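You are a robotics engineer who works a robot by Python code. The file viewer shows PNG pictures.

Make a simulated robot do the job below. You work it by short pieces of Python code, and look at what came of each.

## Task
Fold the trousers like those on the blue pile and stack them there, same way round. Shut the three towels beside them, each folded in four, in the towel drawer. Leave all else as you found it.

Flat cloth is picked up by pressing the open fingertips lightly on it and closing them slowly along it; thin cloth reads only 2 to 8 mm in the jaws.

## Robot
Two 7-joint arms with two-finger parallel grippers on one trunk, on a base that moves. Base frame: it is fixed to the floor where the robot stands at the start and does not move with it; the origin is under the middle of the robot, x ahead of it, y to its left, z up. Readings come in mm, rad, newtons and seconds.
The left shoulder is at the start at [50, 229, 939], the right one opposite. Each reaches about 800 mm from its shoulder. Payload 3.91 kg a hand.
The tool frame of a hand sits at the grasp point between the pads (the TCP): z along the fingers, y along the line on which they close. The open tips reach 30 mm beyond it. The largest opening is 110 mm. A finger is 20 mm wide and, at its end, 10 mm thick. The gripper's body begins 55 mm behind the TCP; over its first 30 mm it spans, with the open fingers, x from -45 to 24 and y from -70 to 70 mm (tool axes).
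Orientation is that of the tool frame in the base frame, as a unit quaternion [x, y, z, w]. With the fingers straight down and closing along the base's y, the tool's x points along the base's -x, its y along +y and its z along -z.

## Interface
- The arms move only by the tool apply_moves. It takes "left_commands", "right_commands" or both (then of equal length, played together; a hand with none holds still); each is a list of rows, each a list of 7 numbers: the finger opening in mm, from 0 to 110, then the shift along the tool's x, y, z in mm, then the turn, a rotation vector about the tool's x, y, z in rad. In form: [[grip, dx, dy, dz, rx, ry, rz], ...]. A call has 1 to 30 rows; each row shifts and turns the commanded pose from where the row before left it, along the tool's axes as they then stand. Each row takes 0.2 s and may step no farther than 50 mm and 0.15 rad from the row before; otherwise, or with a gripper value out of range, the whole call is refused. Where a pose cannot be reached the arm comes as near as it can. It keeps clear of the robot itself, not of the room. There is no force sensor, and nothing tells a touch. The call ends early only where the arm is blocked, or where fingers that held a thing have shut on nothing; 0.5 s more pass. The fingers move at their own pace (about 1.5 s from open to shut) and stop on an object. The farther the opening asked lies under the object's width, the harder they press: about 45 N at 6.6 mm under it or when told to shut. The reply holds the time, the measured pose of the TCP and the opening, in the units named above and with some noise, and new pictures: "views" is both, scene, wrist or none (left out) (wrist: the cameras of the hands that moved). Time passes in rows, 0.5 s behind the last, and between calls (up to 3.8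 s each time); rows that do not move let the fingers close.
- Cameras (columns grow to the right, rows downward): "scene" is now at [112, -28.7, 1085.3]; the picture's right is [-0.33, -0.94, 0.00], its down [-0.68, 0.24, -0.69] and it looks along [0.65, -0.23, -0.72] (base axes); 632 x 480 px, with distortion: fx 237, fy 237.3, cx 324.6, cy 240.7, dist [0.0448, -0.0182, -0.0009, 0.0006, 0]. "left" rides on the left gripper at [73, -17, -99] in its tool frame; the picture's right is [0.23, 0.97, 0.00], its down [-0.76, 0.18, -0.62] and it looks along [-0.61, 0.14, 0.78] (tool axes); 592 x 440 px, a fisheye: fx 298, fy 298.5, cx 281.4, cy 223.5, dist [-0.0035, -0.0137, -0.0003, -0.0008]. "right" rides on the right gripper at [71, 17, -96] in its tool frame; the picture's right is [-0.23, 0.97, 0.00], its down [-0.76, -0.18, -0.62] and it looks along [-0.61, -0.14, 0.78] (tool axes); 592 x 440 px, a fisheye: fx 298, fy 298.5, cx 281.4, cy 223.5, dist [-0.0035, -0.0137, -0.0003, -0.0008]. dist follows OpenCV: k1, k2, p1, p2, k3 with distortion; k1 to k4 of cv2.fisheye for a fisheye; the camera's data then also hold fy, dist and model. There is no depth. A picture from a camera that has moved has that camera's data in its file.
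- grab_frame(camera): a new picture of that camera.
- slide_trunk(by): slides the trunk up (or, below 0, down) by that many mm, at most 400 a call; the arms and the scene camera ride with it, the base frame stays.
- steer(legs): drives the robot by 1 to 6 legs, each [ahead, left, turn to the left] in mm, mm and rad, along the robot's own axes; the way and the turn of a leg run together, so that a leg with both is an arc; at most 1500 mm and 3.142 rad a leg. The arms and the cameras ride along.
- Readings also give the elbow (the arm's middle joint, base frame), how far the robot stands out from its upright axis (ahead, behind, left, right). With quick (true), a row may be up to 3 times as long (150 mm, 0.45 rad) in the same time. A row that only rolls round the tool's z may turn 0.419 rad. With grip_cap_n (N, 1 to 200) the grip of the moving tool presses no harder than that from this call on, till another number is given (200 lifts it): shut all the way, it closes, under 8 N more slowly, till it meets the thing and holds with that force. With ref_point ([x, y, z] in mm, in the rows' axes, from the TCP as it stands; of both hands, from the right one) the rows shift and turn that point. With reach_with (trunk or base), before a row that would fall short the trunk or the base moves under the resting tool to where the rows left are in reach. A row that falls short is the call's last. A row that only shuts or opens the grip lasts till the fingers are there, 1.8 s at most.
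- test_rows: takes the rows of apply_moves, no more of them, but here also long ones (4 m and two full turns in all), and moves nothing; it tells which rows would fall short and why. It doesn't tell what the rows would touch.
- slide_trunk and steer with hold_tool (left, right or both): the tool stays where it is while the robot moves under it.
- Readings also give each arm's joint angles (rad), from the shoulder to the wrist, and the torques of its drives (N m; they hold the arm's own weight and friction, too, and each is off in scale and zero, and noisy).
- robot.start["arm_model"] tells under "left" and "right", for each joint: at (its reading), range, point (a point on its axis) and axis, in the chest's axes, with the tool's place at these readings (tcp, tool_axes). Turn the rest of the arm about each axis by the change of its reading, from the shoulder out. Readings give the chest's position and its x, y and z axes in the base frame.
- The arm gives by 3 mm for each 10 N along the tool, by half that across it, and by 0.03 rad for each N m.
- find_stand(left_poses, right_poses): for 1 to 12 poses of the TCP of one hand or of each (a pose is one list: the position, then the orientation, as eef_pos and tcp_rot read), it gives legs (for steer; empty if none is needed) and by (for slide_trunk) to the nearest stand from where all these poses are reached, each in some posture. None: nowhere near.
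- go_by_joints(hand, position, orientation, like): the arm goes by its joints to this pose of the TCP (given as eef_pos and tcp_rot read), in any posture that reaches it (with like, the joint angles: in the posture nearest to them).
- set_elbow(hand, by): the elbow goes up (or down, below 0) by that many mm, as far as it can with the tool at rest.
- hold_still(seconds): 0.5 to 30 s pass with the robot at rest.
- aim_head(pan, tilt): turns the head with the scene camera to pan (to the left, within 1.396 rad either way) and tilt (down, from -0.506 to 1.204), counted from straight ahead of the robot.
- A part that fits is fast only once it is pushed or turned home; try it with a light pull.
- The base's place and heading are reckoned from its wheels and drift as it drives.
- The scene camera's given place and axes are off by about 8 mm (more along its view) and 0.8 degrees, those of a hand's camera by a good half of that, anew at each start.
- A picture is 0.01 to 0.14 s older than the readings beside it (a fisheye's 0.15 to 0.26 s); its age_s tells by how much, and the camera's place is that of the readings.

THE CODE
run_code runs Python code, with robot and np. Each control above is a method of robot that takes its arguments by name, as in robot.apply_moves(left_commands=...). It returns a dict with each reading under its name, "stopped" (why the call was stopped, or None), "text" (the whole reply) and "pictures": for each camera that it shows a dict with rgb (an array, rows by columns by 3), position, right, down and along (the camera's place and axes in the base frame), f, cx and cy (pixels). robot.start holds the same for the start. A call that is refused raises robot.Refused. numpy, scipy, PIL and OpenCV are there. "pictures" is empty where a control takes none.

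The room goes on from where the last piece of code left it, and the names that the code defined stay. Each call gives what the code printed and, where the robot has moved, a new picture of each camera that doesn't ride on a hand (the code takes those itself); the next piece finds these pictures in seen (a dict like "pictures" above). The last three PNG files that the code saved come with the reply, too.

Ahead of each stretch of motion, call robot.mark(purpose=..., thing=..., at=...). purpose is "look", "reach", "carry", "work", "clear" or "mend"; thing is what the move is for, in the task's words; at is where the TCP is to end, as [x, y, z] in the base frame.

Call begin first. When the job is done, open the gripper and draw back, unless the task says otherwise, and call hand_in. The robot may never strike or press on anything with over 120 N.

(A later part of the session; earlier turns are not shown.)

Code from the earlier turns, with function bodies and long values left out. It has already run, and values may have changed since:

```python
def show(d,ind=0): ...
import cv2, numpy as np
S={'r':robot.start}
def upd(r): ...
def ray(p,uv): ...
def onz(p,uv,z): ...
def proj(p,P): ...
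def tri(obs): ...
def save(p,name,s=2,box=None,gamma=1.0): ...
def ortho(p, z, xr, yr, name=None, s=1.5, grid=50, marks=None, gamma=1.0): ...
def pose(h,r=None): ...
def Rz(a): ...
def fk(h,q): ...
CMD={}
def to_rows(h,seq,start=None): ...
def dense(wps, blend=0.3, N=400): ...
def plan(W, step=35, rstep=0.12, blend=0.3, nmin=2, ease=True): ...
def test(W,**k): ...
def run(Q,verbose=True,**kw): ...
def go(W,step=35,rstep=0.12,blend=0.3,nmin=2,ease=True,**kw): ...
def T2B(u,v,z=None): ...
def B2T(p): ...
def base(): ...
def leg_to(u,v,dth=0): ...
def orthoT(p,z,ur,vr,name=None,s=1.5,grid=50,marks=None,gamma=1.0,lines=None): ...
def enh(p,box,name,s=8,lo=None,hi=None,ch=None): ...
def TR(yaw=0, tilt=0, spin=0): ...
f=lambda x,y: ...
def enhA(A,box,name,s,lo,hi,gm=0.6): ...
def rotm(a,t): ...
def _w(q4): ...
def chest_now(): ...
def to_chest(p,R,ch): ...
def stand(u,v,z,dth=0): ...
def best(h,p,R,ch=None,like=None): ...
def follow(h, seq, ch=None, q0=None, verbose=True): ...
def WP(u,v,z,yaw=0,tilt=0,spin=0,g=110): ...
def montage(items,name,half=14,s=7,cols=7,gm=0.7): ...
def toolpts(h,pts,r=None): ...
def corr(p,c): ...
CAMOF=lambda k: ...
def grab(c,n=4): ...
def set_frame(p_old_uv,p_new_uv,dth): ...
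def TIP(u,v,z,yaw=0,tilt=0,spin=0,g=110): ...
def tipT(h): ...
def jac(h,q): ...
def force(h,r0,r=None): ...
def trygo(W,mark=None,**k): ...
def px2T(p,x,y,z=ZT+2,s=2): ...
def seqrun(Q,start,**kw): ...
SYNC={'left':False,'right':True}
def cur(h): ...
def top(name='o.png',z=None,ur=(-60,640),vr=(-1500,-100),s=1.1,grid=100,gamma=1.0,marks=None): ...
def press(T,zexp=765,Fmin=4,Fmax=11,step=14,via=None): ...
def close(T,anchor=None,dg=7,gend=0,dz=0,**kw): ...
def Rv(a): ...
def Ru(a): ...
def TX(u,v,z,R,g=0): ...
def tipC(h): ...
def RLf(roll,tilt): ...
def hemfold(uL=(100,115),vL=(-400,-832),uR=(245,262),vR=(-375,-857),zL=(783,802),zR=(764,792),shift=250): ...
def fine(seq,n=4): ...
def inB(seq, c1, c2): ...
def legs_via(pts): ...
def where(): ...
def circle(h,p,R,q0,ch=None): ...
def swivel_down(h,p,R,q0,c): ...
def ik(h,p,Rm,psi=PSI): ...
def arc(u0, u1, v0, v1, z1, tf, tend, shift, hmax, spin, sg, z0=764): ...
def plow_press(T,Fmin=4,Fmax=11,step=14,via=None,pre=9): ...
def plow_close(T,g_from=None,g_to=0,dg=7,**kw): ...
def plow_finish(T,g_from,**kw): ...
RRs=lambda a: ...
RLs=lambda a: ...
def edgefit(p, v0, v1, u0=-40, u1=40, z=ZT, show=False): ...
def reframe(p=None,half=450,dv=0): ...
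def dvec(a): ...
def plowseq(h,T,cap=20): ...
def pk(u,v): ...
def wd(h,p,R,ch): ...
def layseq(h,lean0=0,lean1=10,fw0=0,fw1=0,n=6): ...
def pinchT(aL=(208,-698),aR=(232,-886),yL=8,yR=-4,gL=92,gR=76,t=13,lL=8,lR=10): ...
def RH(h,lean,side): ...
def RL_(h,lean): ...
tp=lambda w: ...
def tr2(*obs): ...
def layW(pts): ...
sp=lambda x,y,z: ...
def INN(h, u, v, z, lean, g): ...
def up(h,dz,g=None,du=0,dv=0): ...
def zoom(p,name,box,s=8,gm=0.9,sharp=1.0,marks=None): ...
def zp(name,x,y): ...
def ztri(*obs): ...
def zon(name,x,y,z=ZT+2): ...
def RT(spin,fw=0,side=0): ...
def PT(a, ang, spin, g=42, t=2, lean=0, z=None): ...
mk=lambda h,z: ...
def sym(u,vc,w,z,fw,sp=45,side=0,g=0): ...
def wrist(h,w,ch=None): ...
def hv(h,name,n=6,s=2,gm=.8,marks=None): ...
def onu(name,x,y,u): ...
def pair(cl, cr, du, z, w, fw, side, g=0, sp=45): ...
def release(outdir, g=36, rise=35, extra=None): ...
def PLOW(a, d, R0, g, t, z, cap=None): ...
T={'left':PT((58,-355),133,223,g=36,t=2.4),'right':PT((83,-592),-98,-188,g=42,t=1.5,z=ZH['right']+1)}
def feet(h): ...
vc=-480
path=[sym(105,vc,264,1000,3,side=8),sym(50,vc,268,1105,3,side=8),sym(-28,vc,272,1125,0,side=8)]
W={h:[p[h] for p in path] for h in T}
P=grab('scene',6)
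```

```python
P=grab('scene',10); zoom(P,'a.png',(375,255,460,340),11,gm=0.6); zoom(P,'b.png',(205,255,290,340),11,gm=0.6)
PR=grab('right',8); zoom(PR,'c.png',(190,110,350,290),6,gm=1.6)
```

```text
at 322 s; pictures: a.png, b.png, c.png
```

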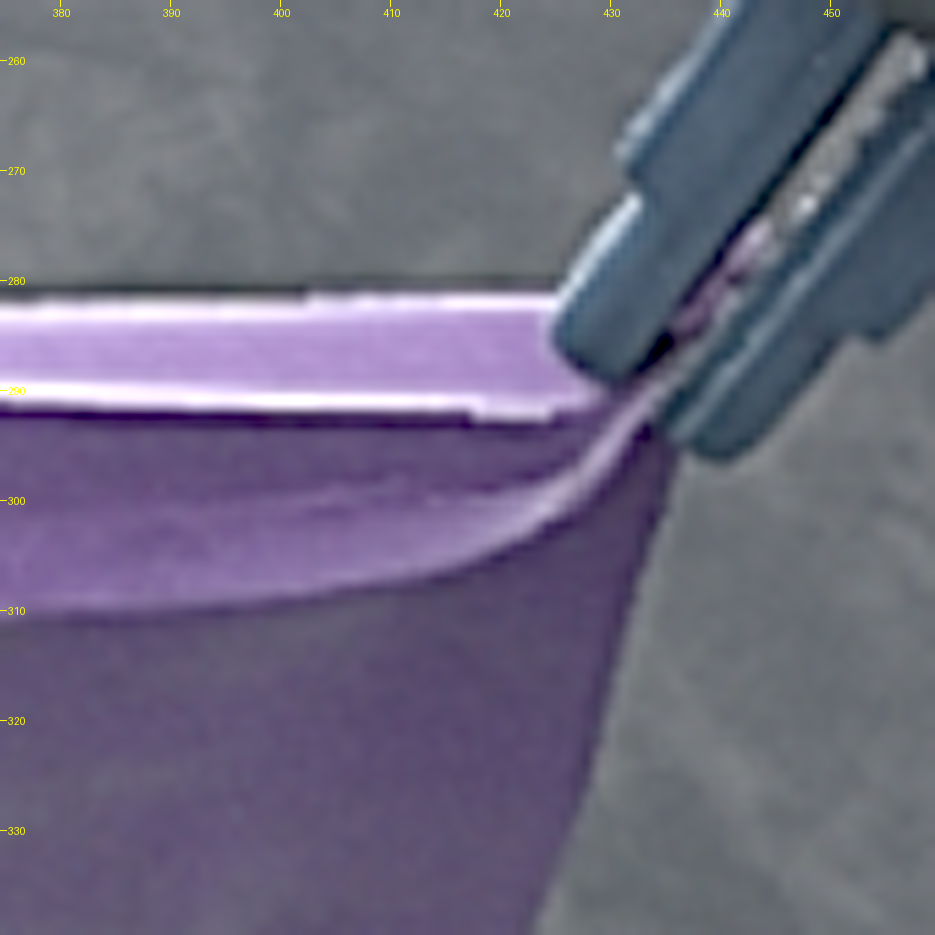

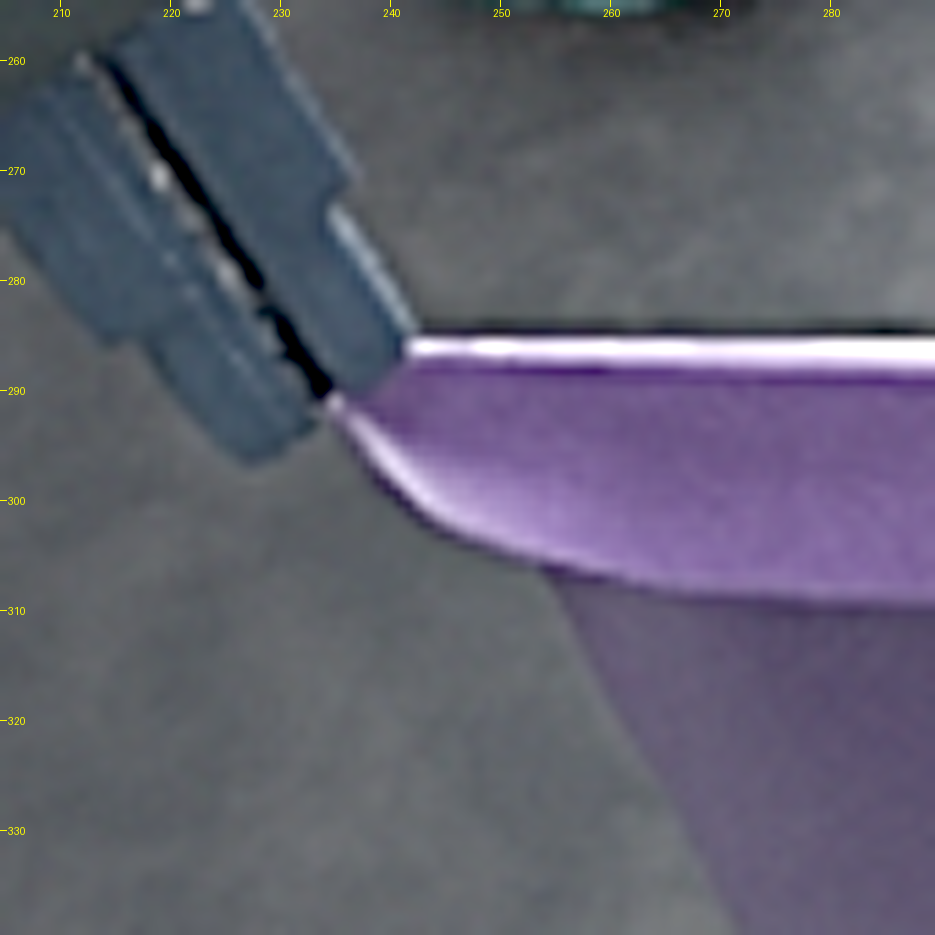

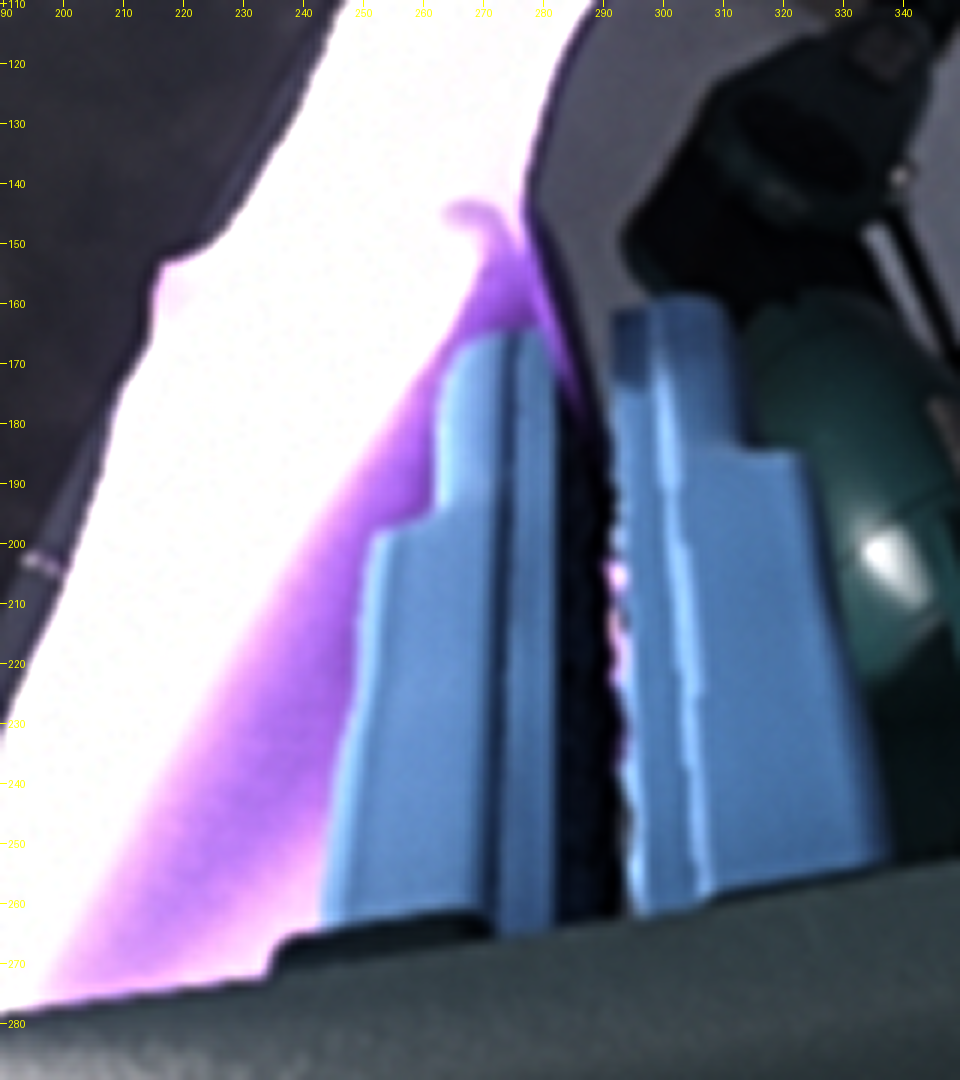

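```python
r=upd(robot.slide_trunk(by=-125))
for h in T: CMD[h]=pose(h); SYNC[h]=True
path=[sym(-25,vc,272,915,0,side=8),sym(10,vc,272,850,0,side=8),sym(130,vc,272,815,4,side=6),sym(240,vc,272,785,8,side=3)]
W={h:[p[h] for p in path] for h in T}
r=trygo(W,step=32)
P=top('o.png',ur=(-120,380),vr=(-740,-240),s=2,grid=50,gamma=0.7); PL=hv('left','l.png',gm=1); PR=hv('right','r.png',gm=1)
```

```text
14 rows: every row is in reach
left pos [ 788.3 -389.1  814. ] err [-0.1 -1.4 -0.7] rot err 0.012 gap 2.0 q [1.487, 0.389, -1.838, 1.199, -1.593, 1.131, 1.606]
right pos [ 739.8 -657.5  814.9] err [-0.5  1.1  0.2] rot err 0.007 gap 3.1 q [1.482, 0.464, -1.82, 1.248, -1.618, 1.134, 1.609]
at 328 s; pictures: scene, o.png, l.png, r.png
```

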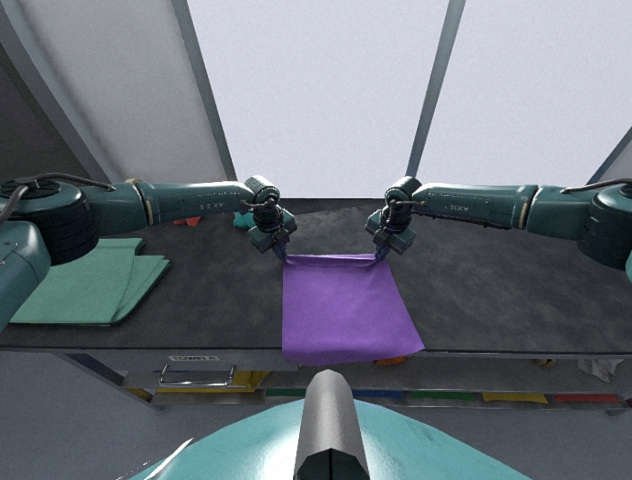

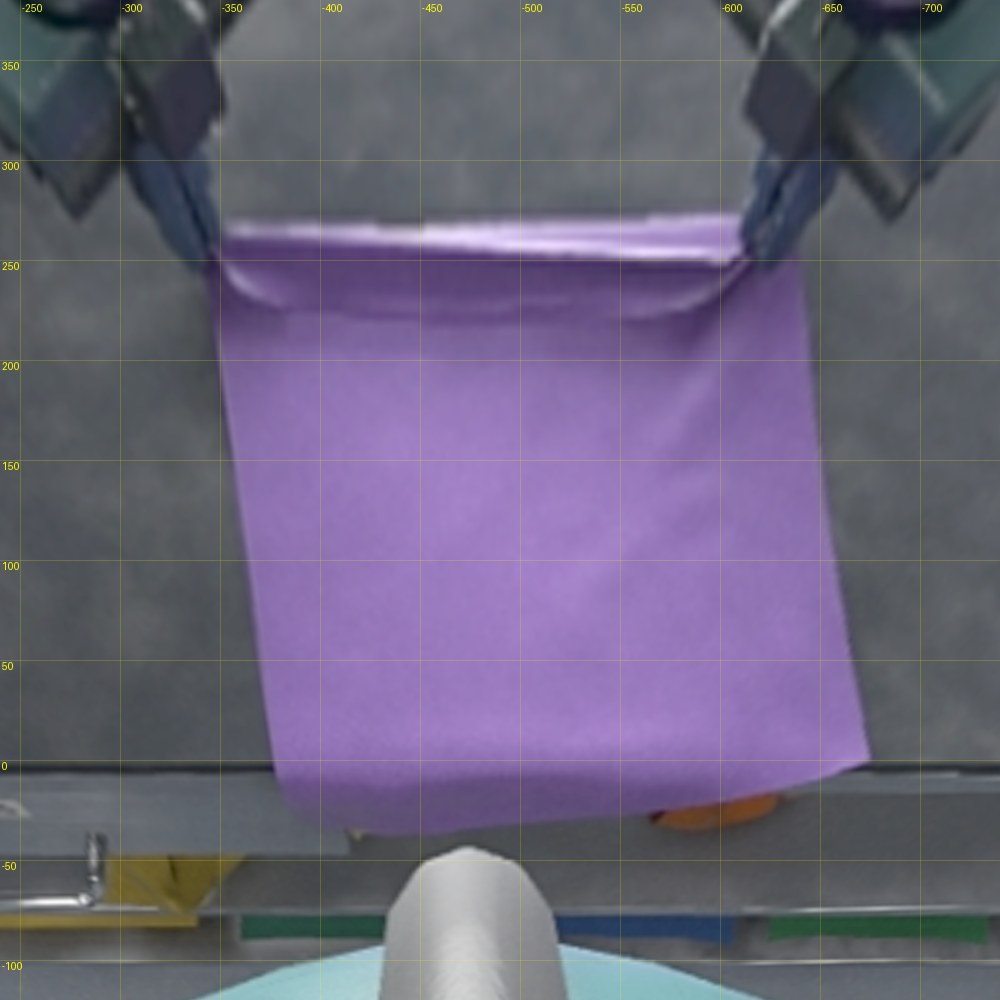

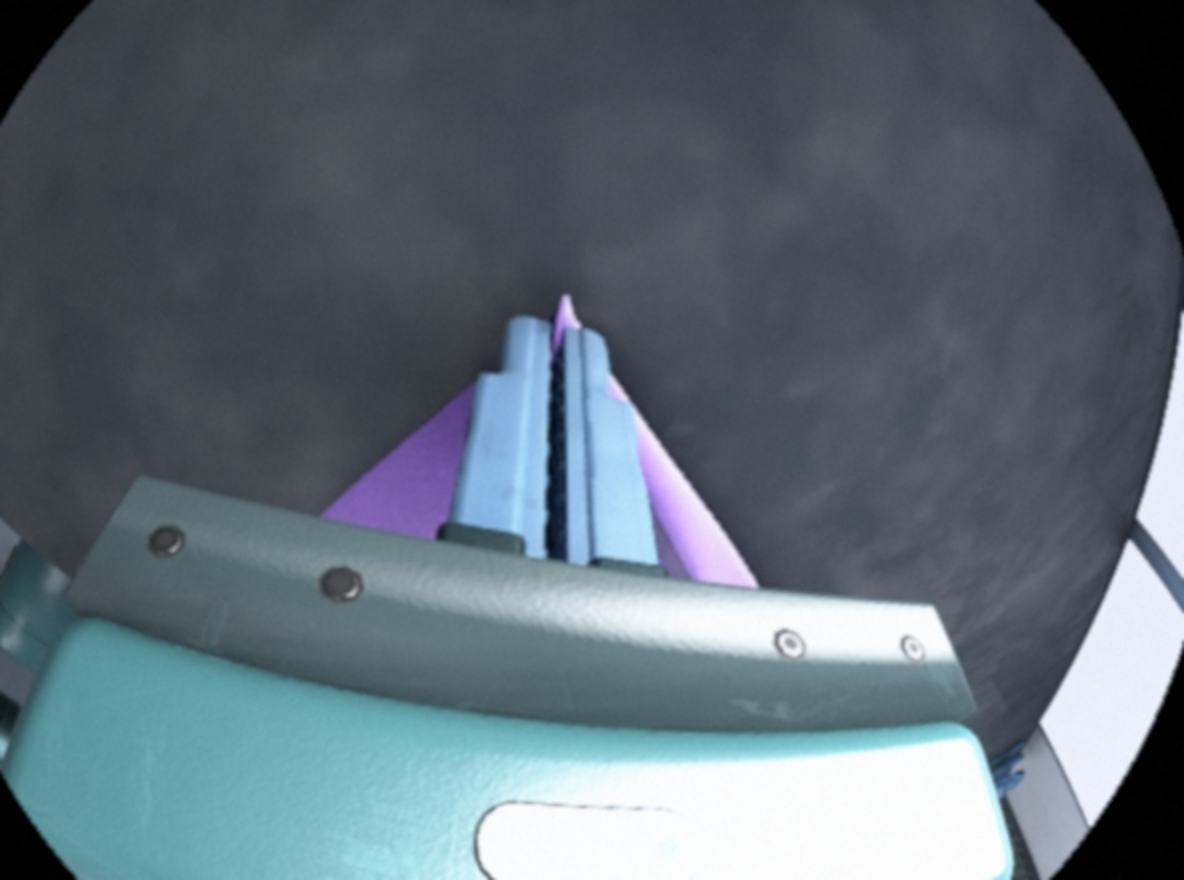

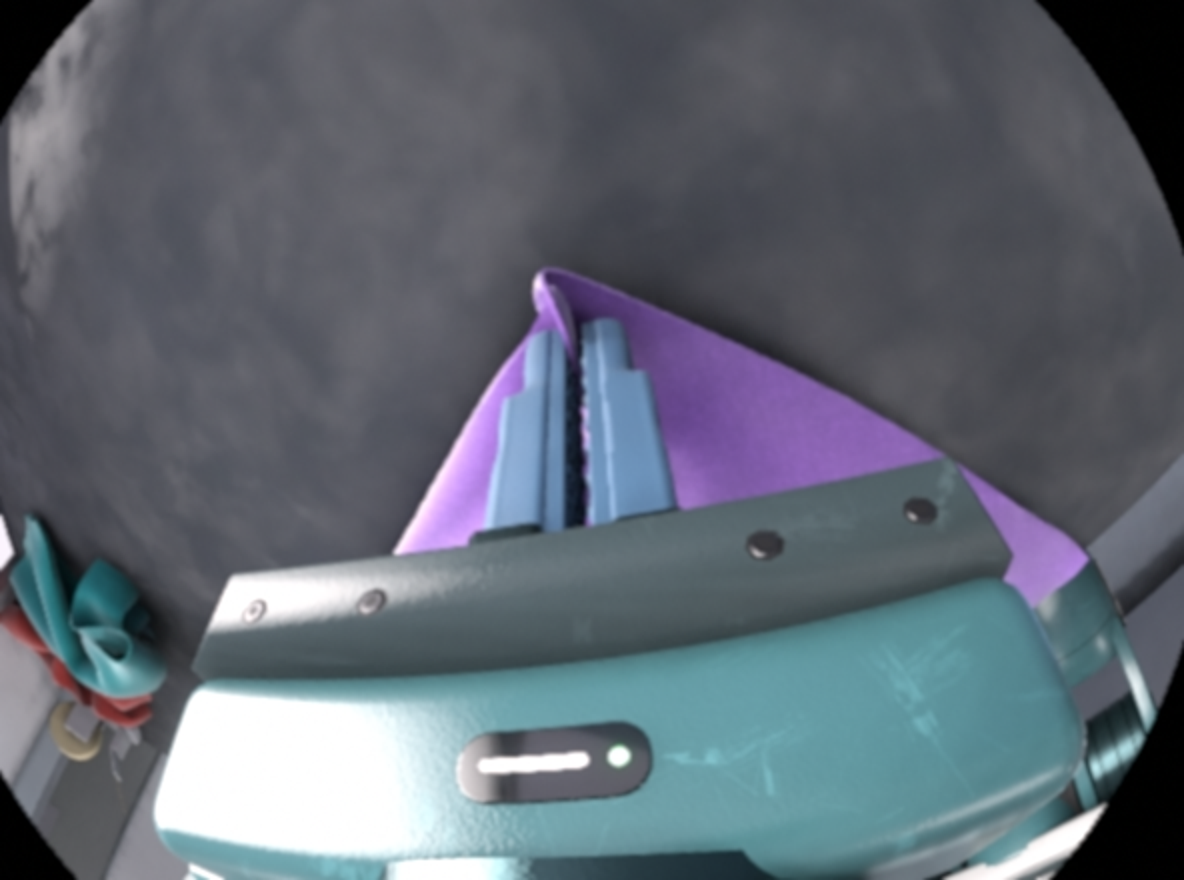

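```python
SYNC['right']=False
R_=cur('right')[1]
r=go({'right':[TX(242,-616,778,R_,0)]},step=10,nmin=1,ease=False,verbose=False)
r=go({'right':[TX(244,-616,778,R_,13),TX(255,-616,779,R_,13)]},step=5,ease=False)
PR=hv('right','r.png',gm=1); P=grab('scene',8); zoom(P,'a.png',(335,215,425,300),10,gm=0.6); zoom(PR,'c.png',(190,90,370,290),5,gm=1.0)
```

```text
right pos [ 755.2 -662.8  807.9] err [ 0.2 -1.6 -0.8] rot err 0.002 gap 13.3 q [1.459, 0.421, -1.812, 1.14, -1.604, 1.133, 1.541]
at 329 s; pictures: scene, r.png, a.png, c.png
```

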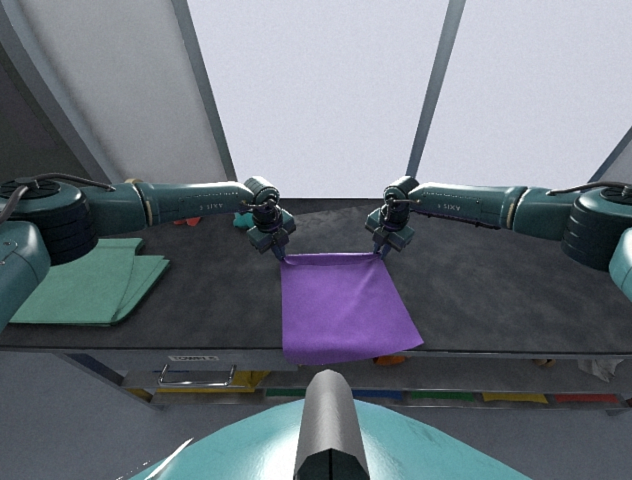

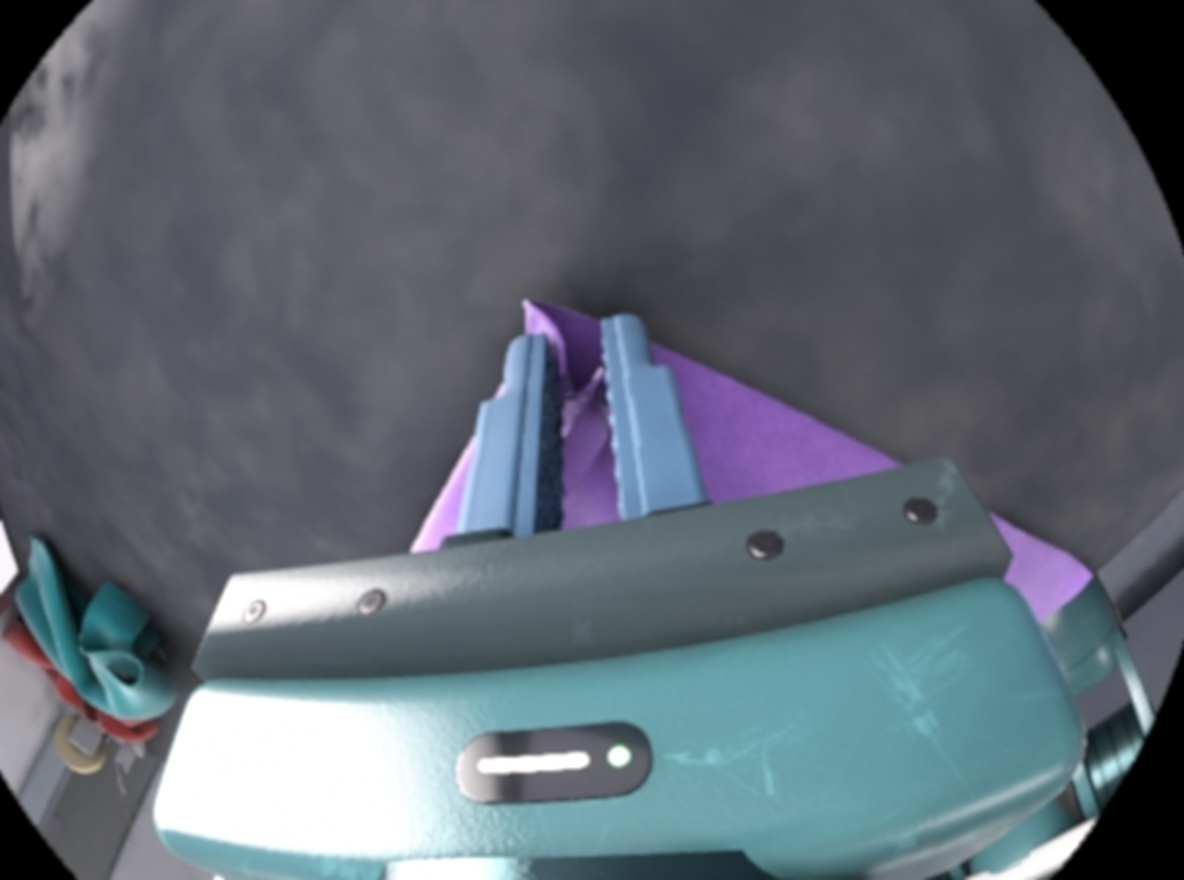

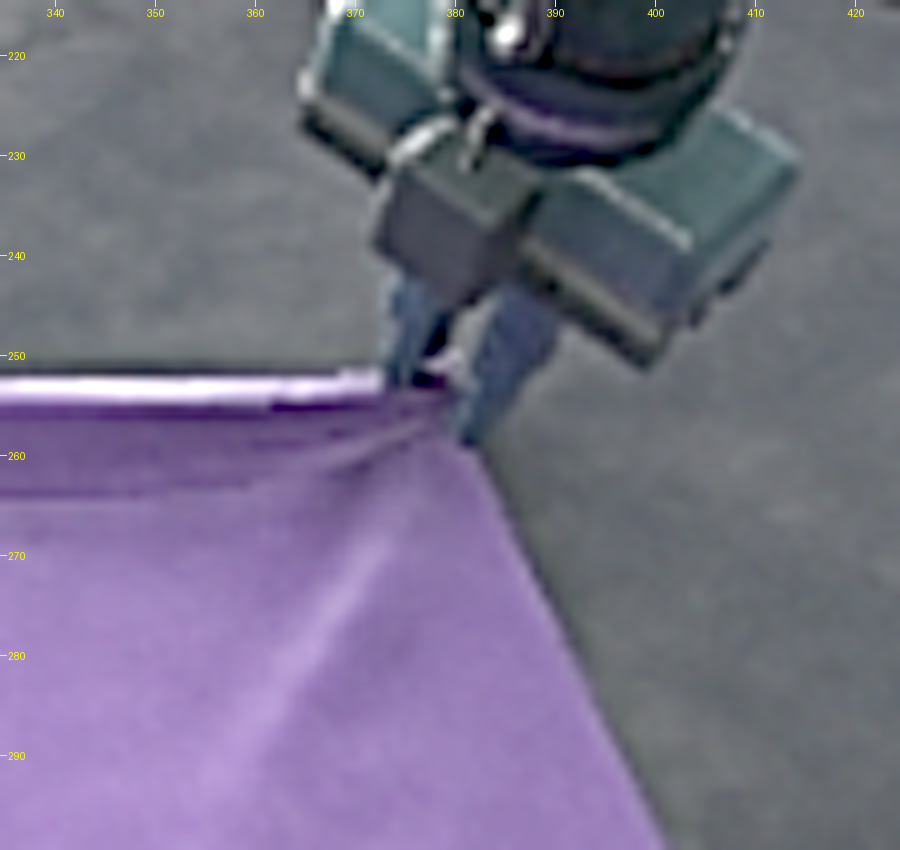

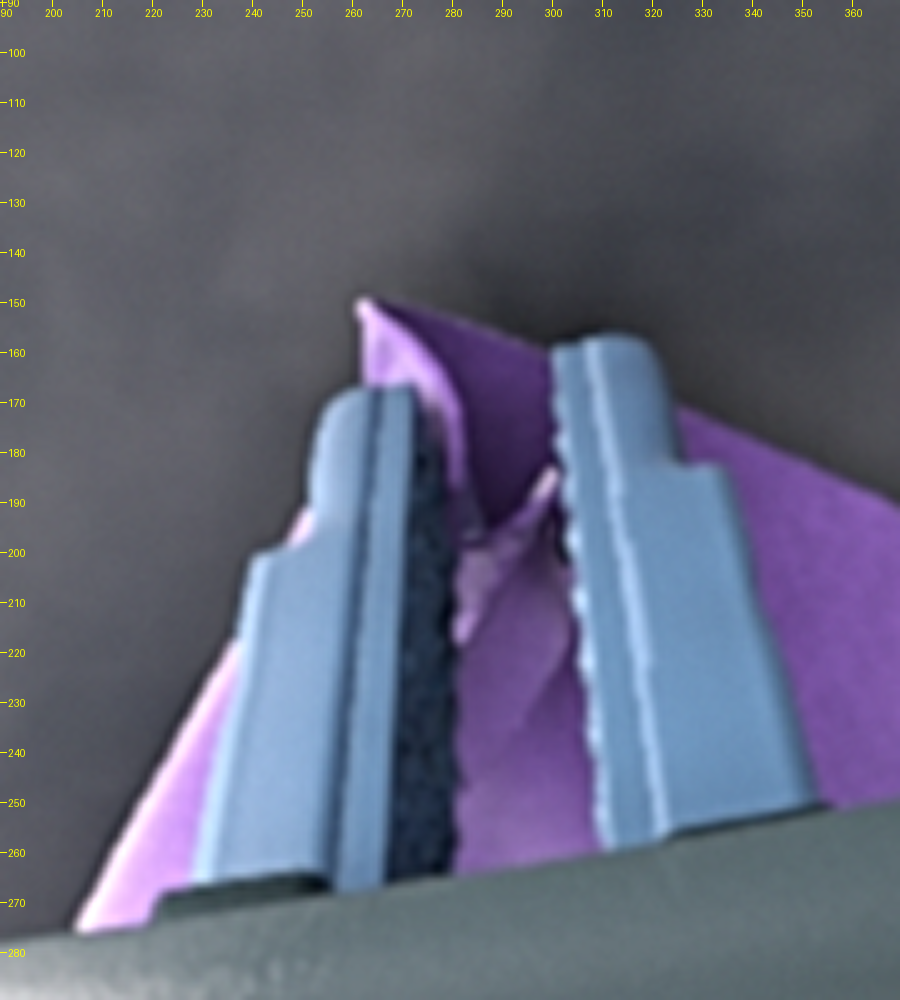

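```python
r=go({'right':[TX(254,-617,781,R_,34),TX(252,-620,815,R_,40)]},step=12,ease=False)
PR=hv('right','r.png',gm=1); P=grab('scene',8); zoom(P,'a.png',(335,215,425,300),10,gm=0.6); zoom(PR,'c.png',(190,90,370,290),5,gm=1.0)
```

```text
right pos [ 751.5 -666.2  843.5] err [ 0.1 -1.5 -1.2] rot err 0.002 gap 38.6 q [1.522, 0.461, -1.792, 1.21, -1.587, 1.194, 1.56]
at 330 s; pictures: scene, r.png, a.png, c.png
```

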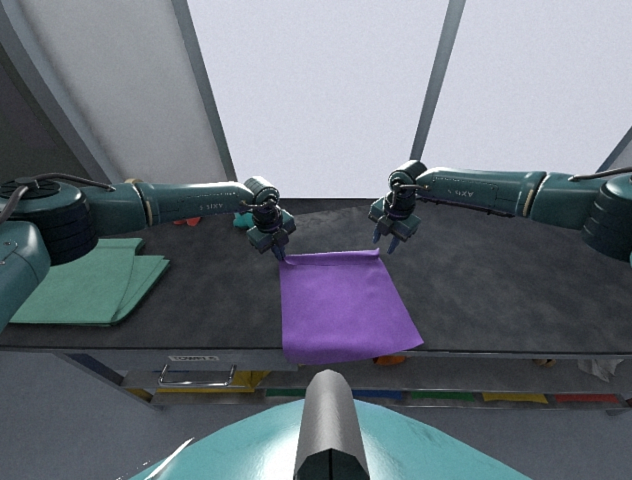

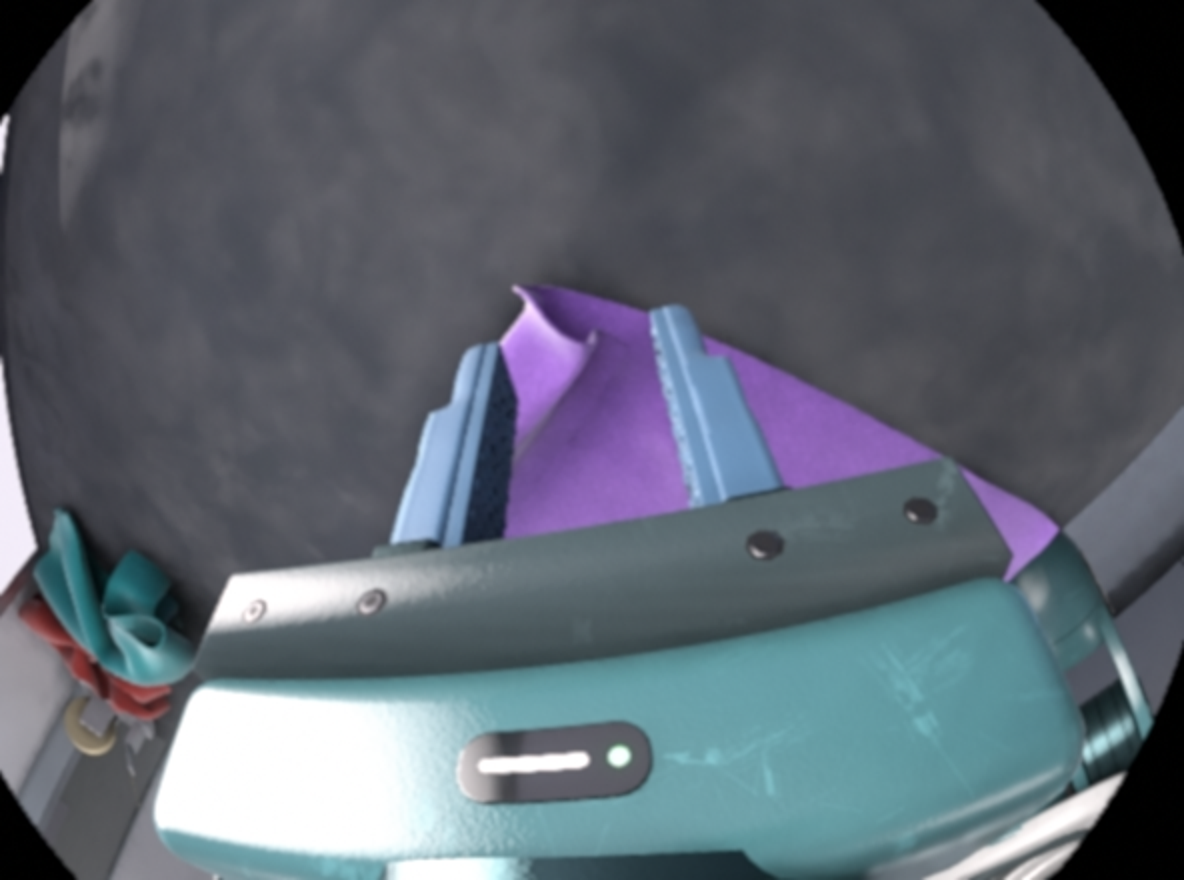

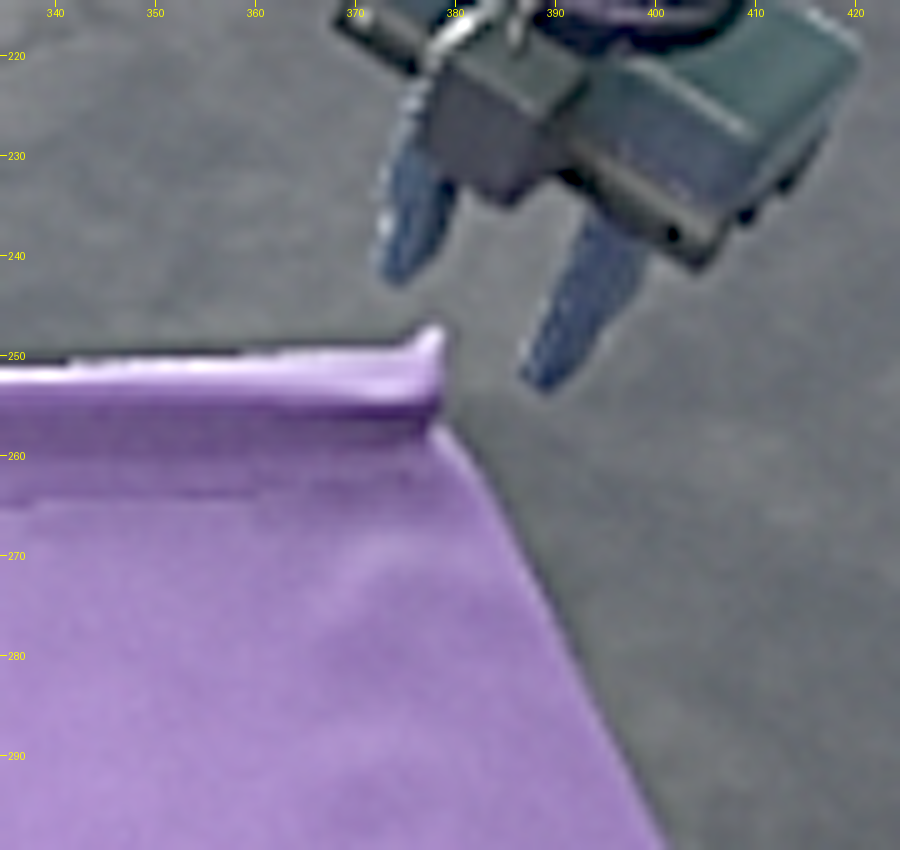

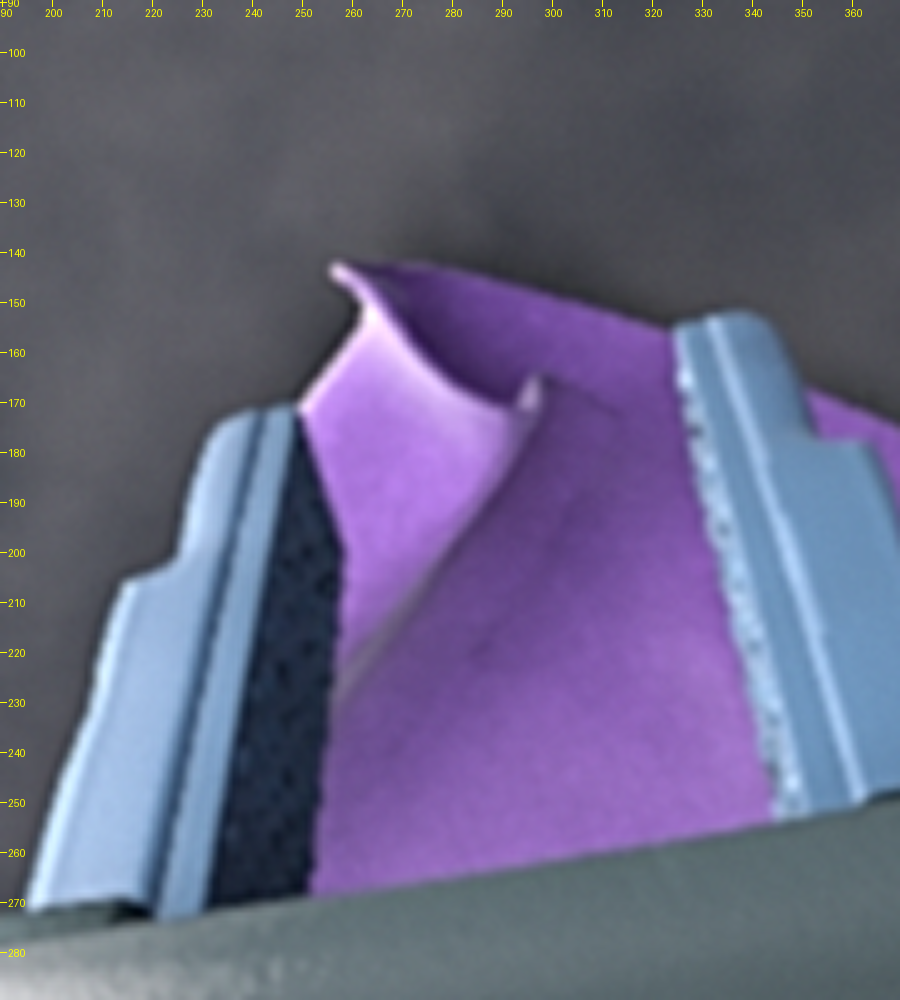

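```python
SYNC['right']=True; SYNC['left']=True
RL=cur('left')[1]; R_=RT(-225,10,3)
W={'right':[TX(224,-612,800,R_,12),TX(226,-612,779,R_,8),TX(265,-612,778,R_,8),TX(300,-611,771,R_,8),TX(345,-608,770,R_,8),TX(350,-608,805,R_,36)],
   'left':[TX(240,-344,785,RL,0),TX(242,-344,785,RL,0),TX(262,-340,790,RL,0),TX(282,-336,788,RL,0),TX(296,-333,785,RL,0),TX(296,-333,785,RL,0)]}
r=trygo(W,step=16)
P=top('o.png',ur=(-120,380),vr=(-740,-240),s=2,grid=50,gamma=0.7); PL=hv('left','l.png',gm=1); PR=hv('right','r.png',gm=1)
```

```text
14 rows: right hand would fall short: row 12 (row 12: joint 4 at its end (1 is at the shoulder); short by 9.0 mm and 0.0 rad; the last pose is in reach with the trunk moved by -50.0 mm; with reach_with the robot looks for a place from which the rows are in reach)
NOT MOVED
at 330 s; pictures: scene, o.png, l.png, r.png
```

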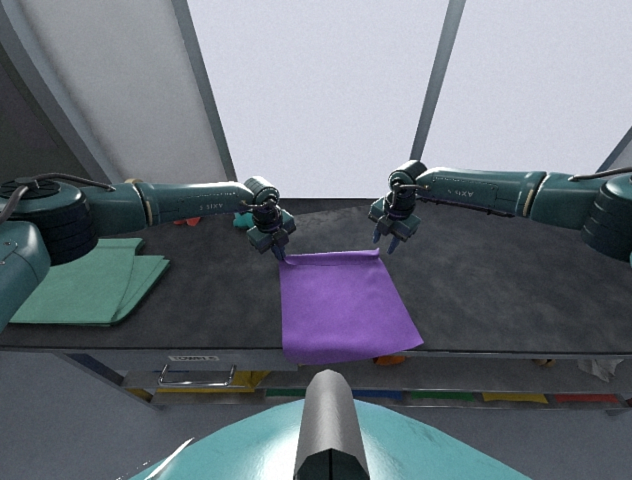

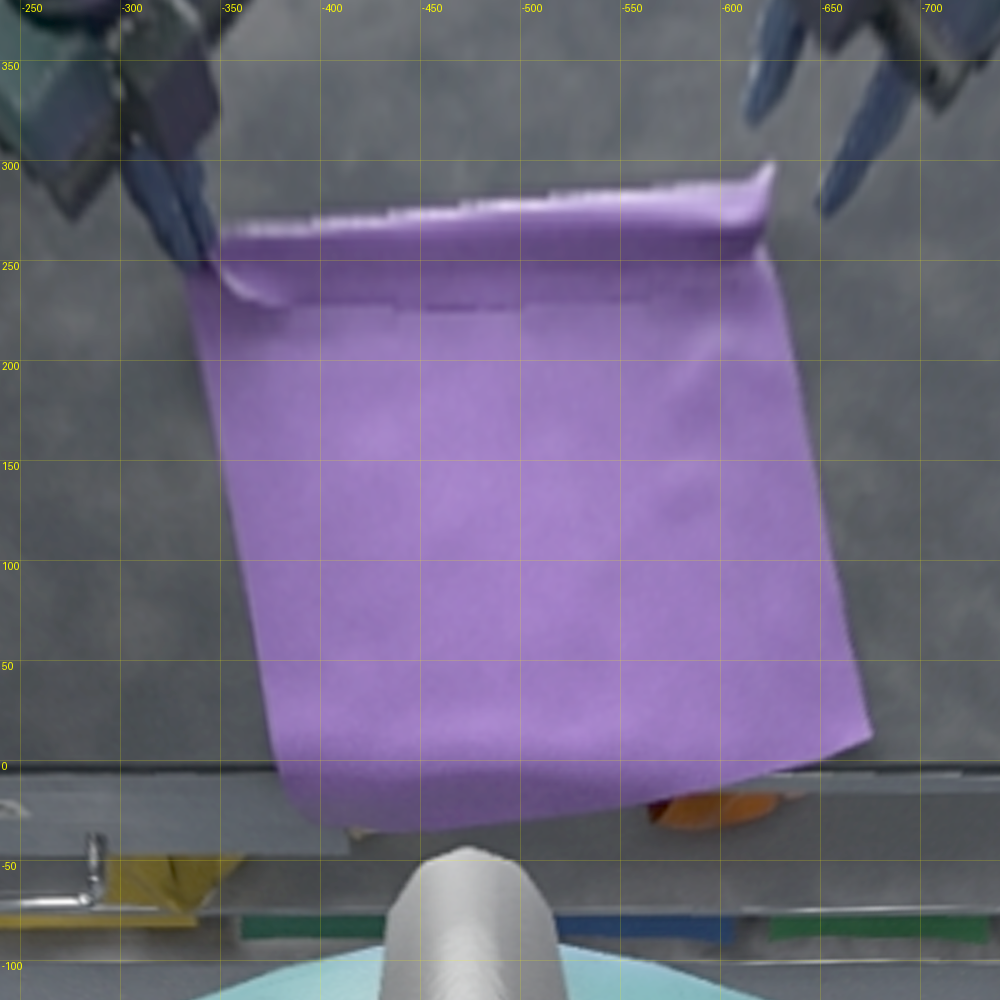

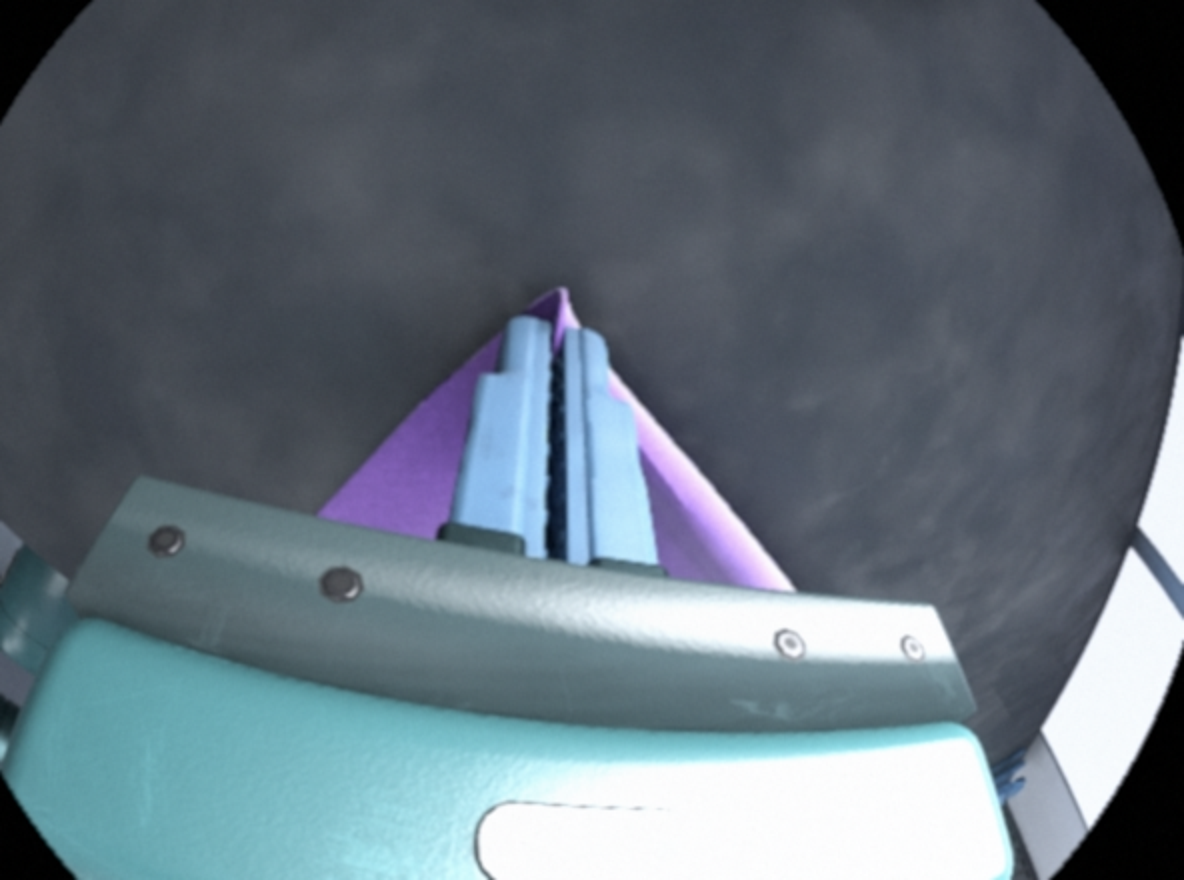

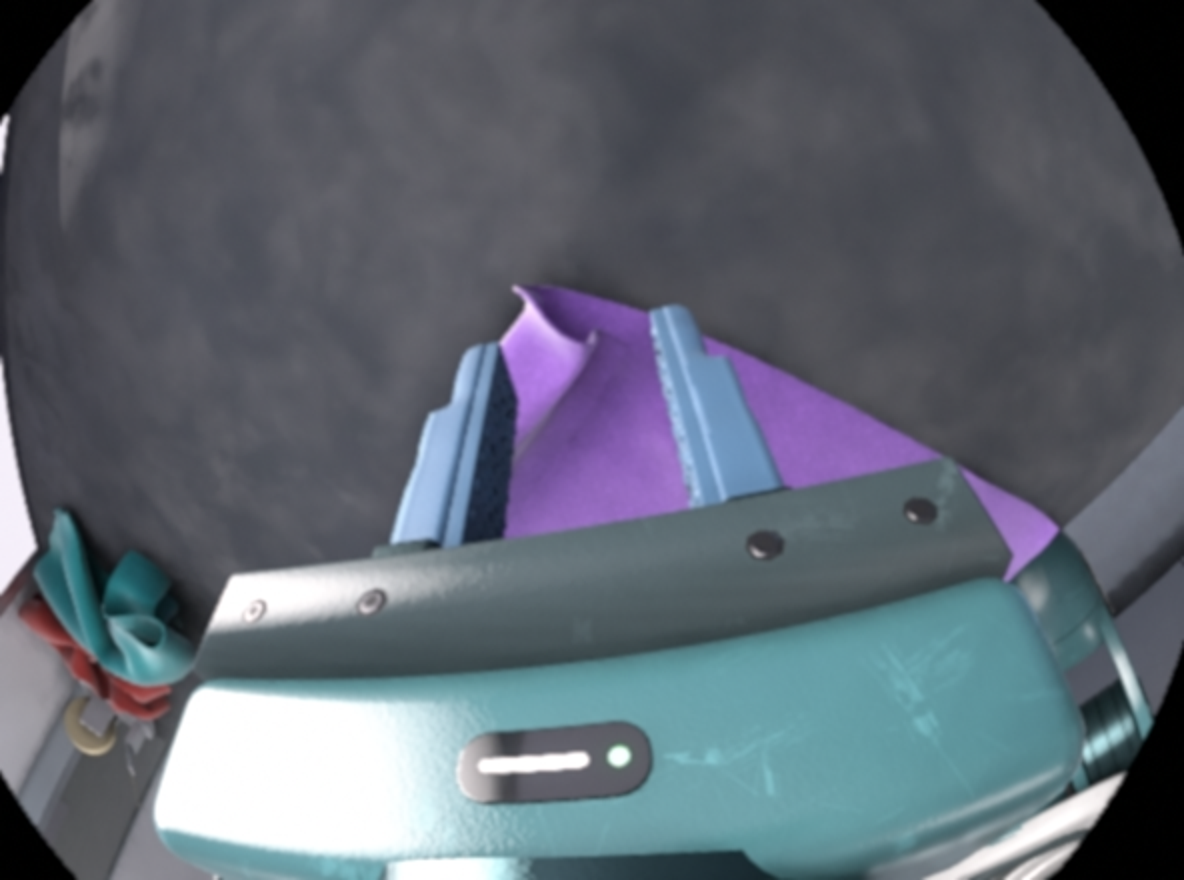

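```python
Ra=RT(-215,10,3); Rb=RT(-200,20,5); Rc=RT(-150,20,14)
W={'right':[TX(224,-612,800,Ra,12),TX(226,-612,779,Ra,8),TX(265,-612,778,RT(-210,14,4),8),TX(300,-611,772,Rb,8),TX(345,-608,772,Rb,8),TX(340,-612,812,Rc,40)],
   'left':[TX(240,-344,785,RL,0),TX(242,-344,785,RL,0),TX(262,-340,790,RL,0),TX(282,-336,788,RL,0),TX(296,-333,785,RL,0),TX(296,-333,785,RL,0)]}
r=trygo(W,step=16,rstep=0.14)
P=top('o.png',ur=(-120,380),vr=(-740,-240),s=2,grid=50,gamma=0.7); PL=hv('left','l.png',gm=1); PR=hv('right','r.png',gm=1)
```

```text
18 rows: every row is in reach
right pos [ 832.7 -677.5  839.1] err [-0.  -0.7 -0.3] rot err 0.003 gap 40.6 q [1.415, 0.38, -1.658, 0.881, -1.532, 0.946, -0.075]
left pos [ 845.5 -386.4  814.6] err [-0.1  0.5 -0.1] rot err 0.002 gap 2.0 q [1.443, 0.234, -1.785, 0.792, -1.52, 1.173, 1.344]
at 335 s; pictures: scene, o.png, l.png, r.png
```

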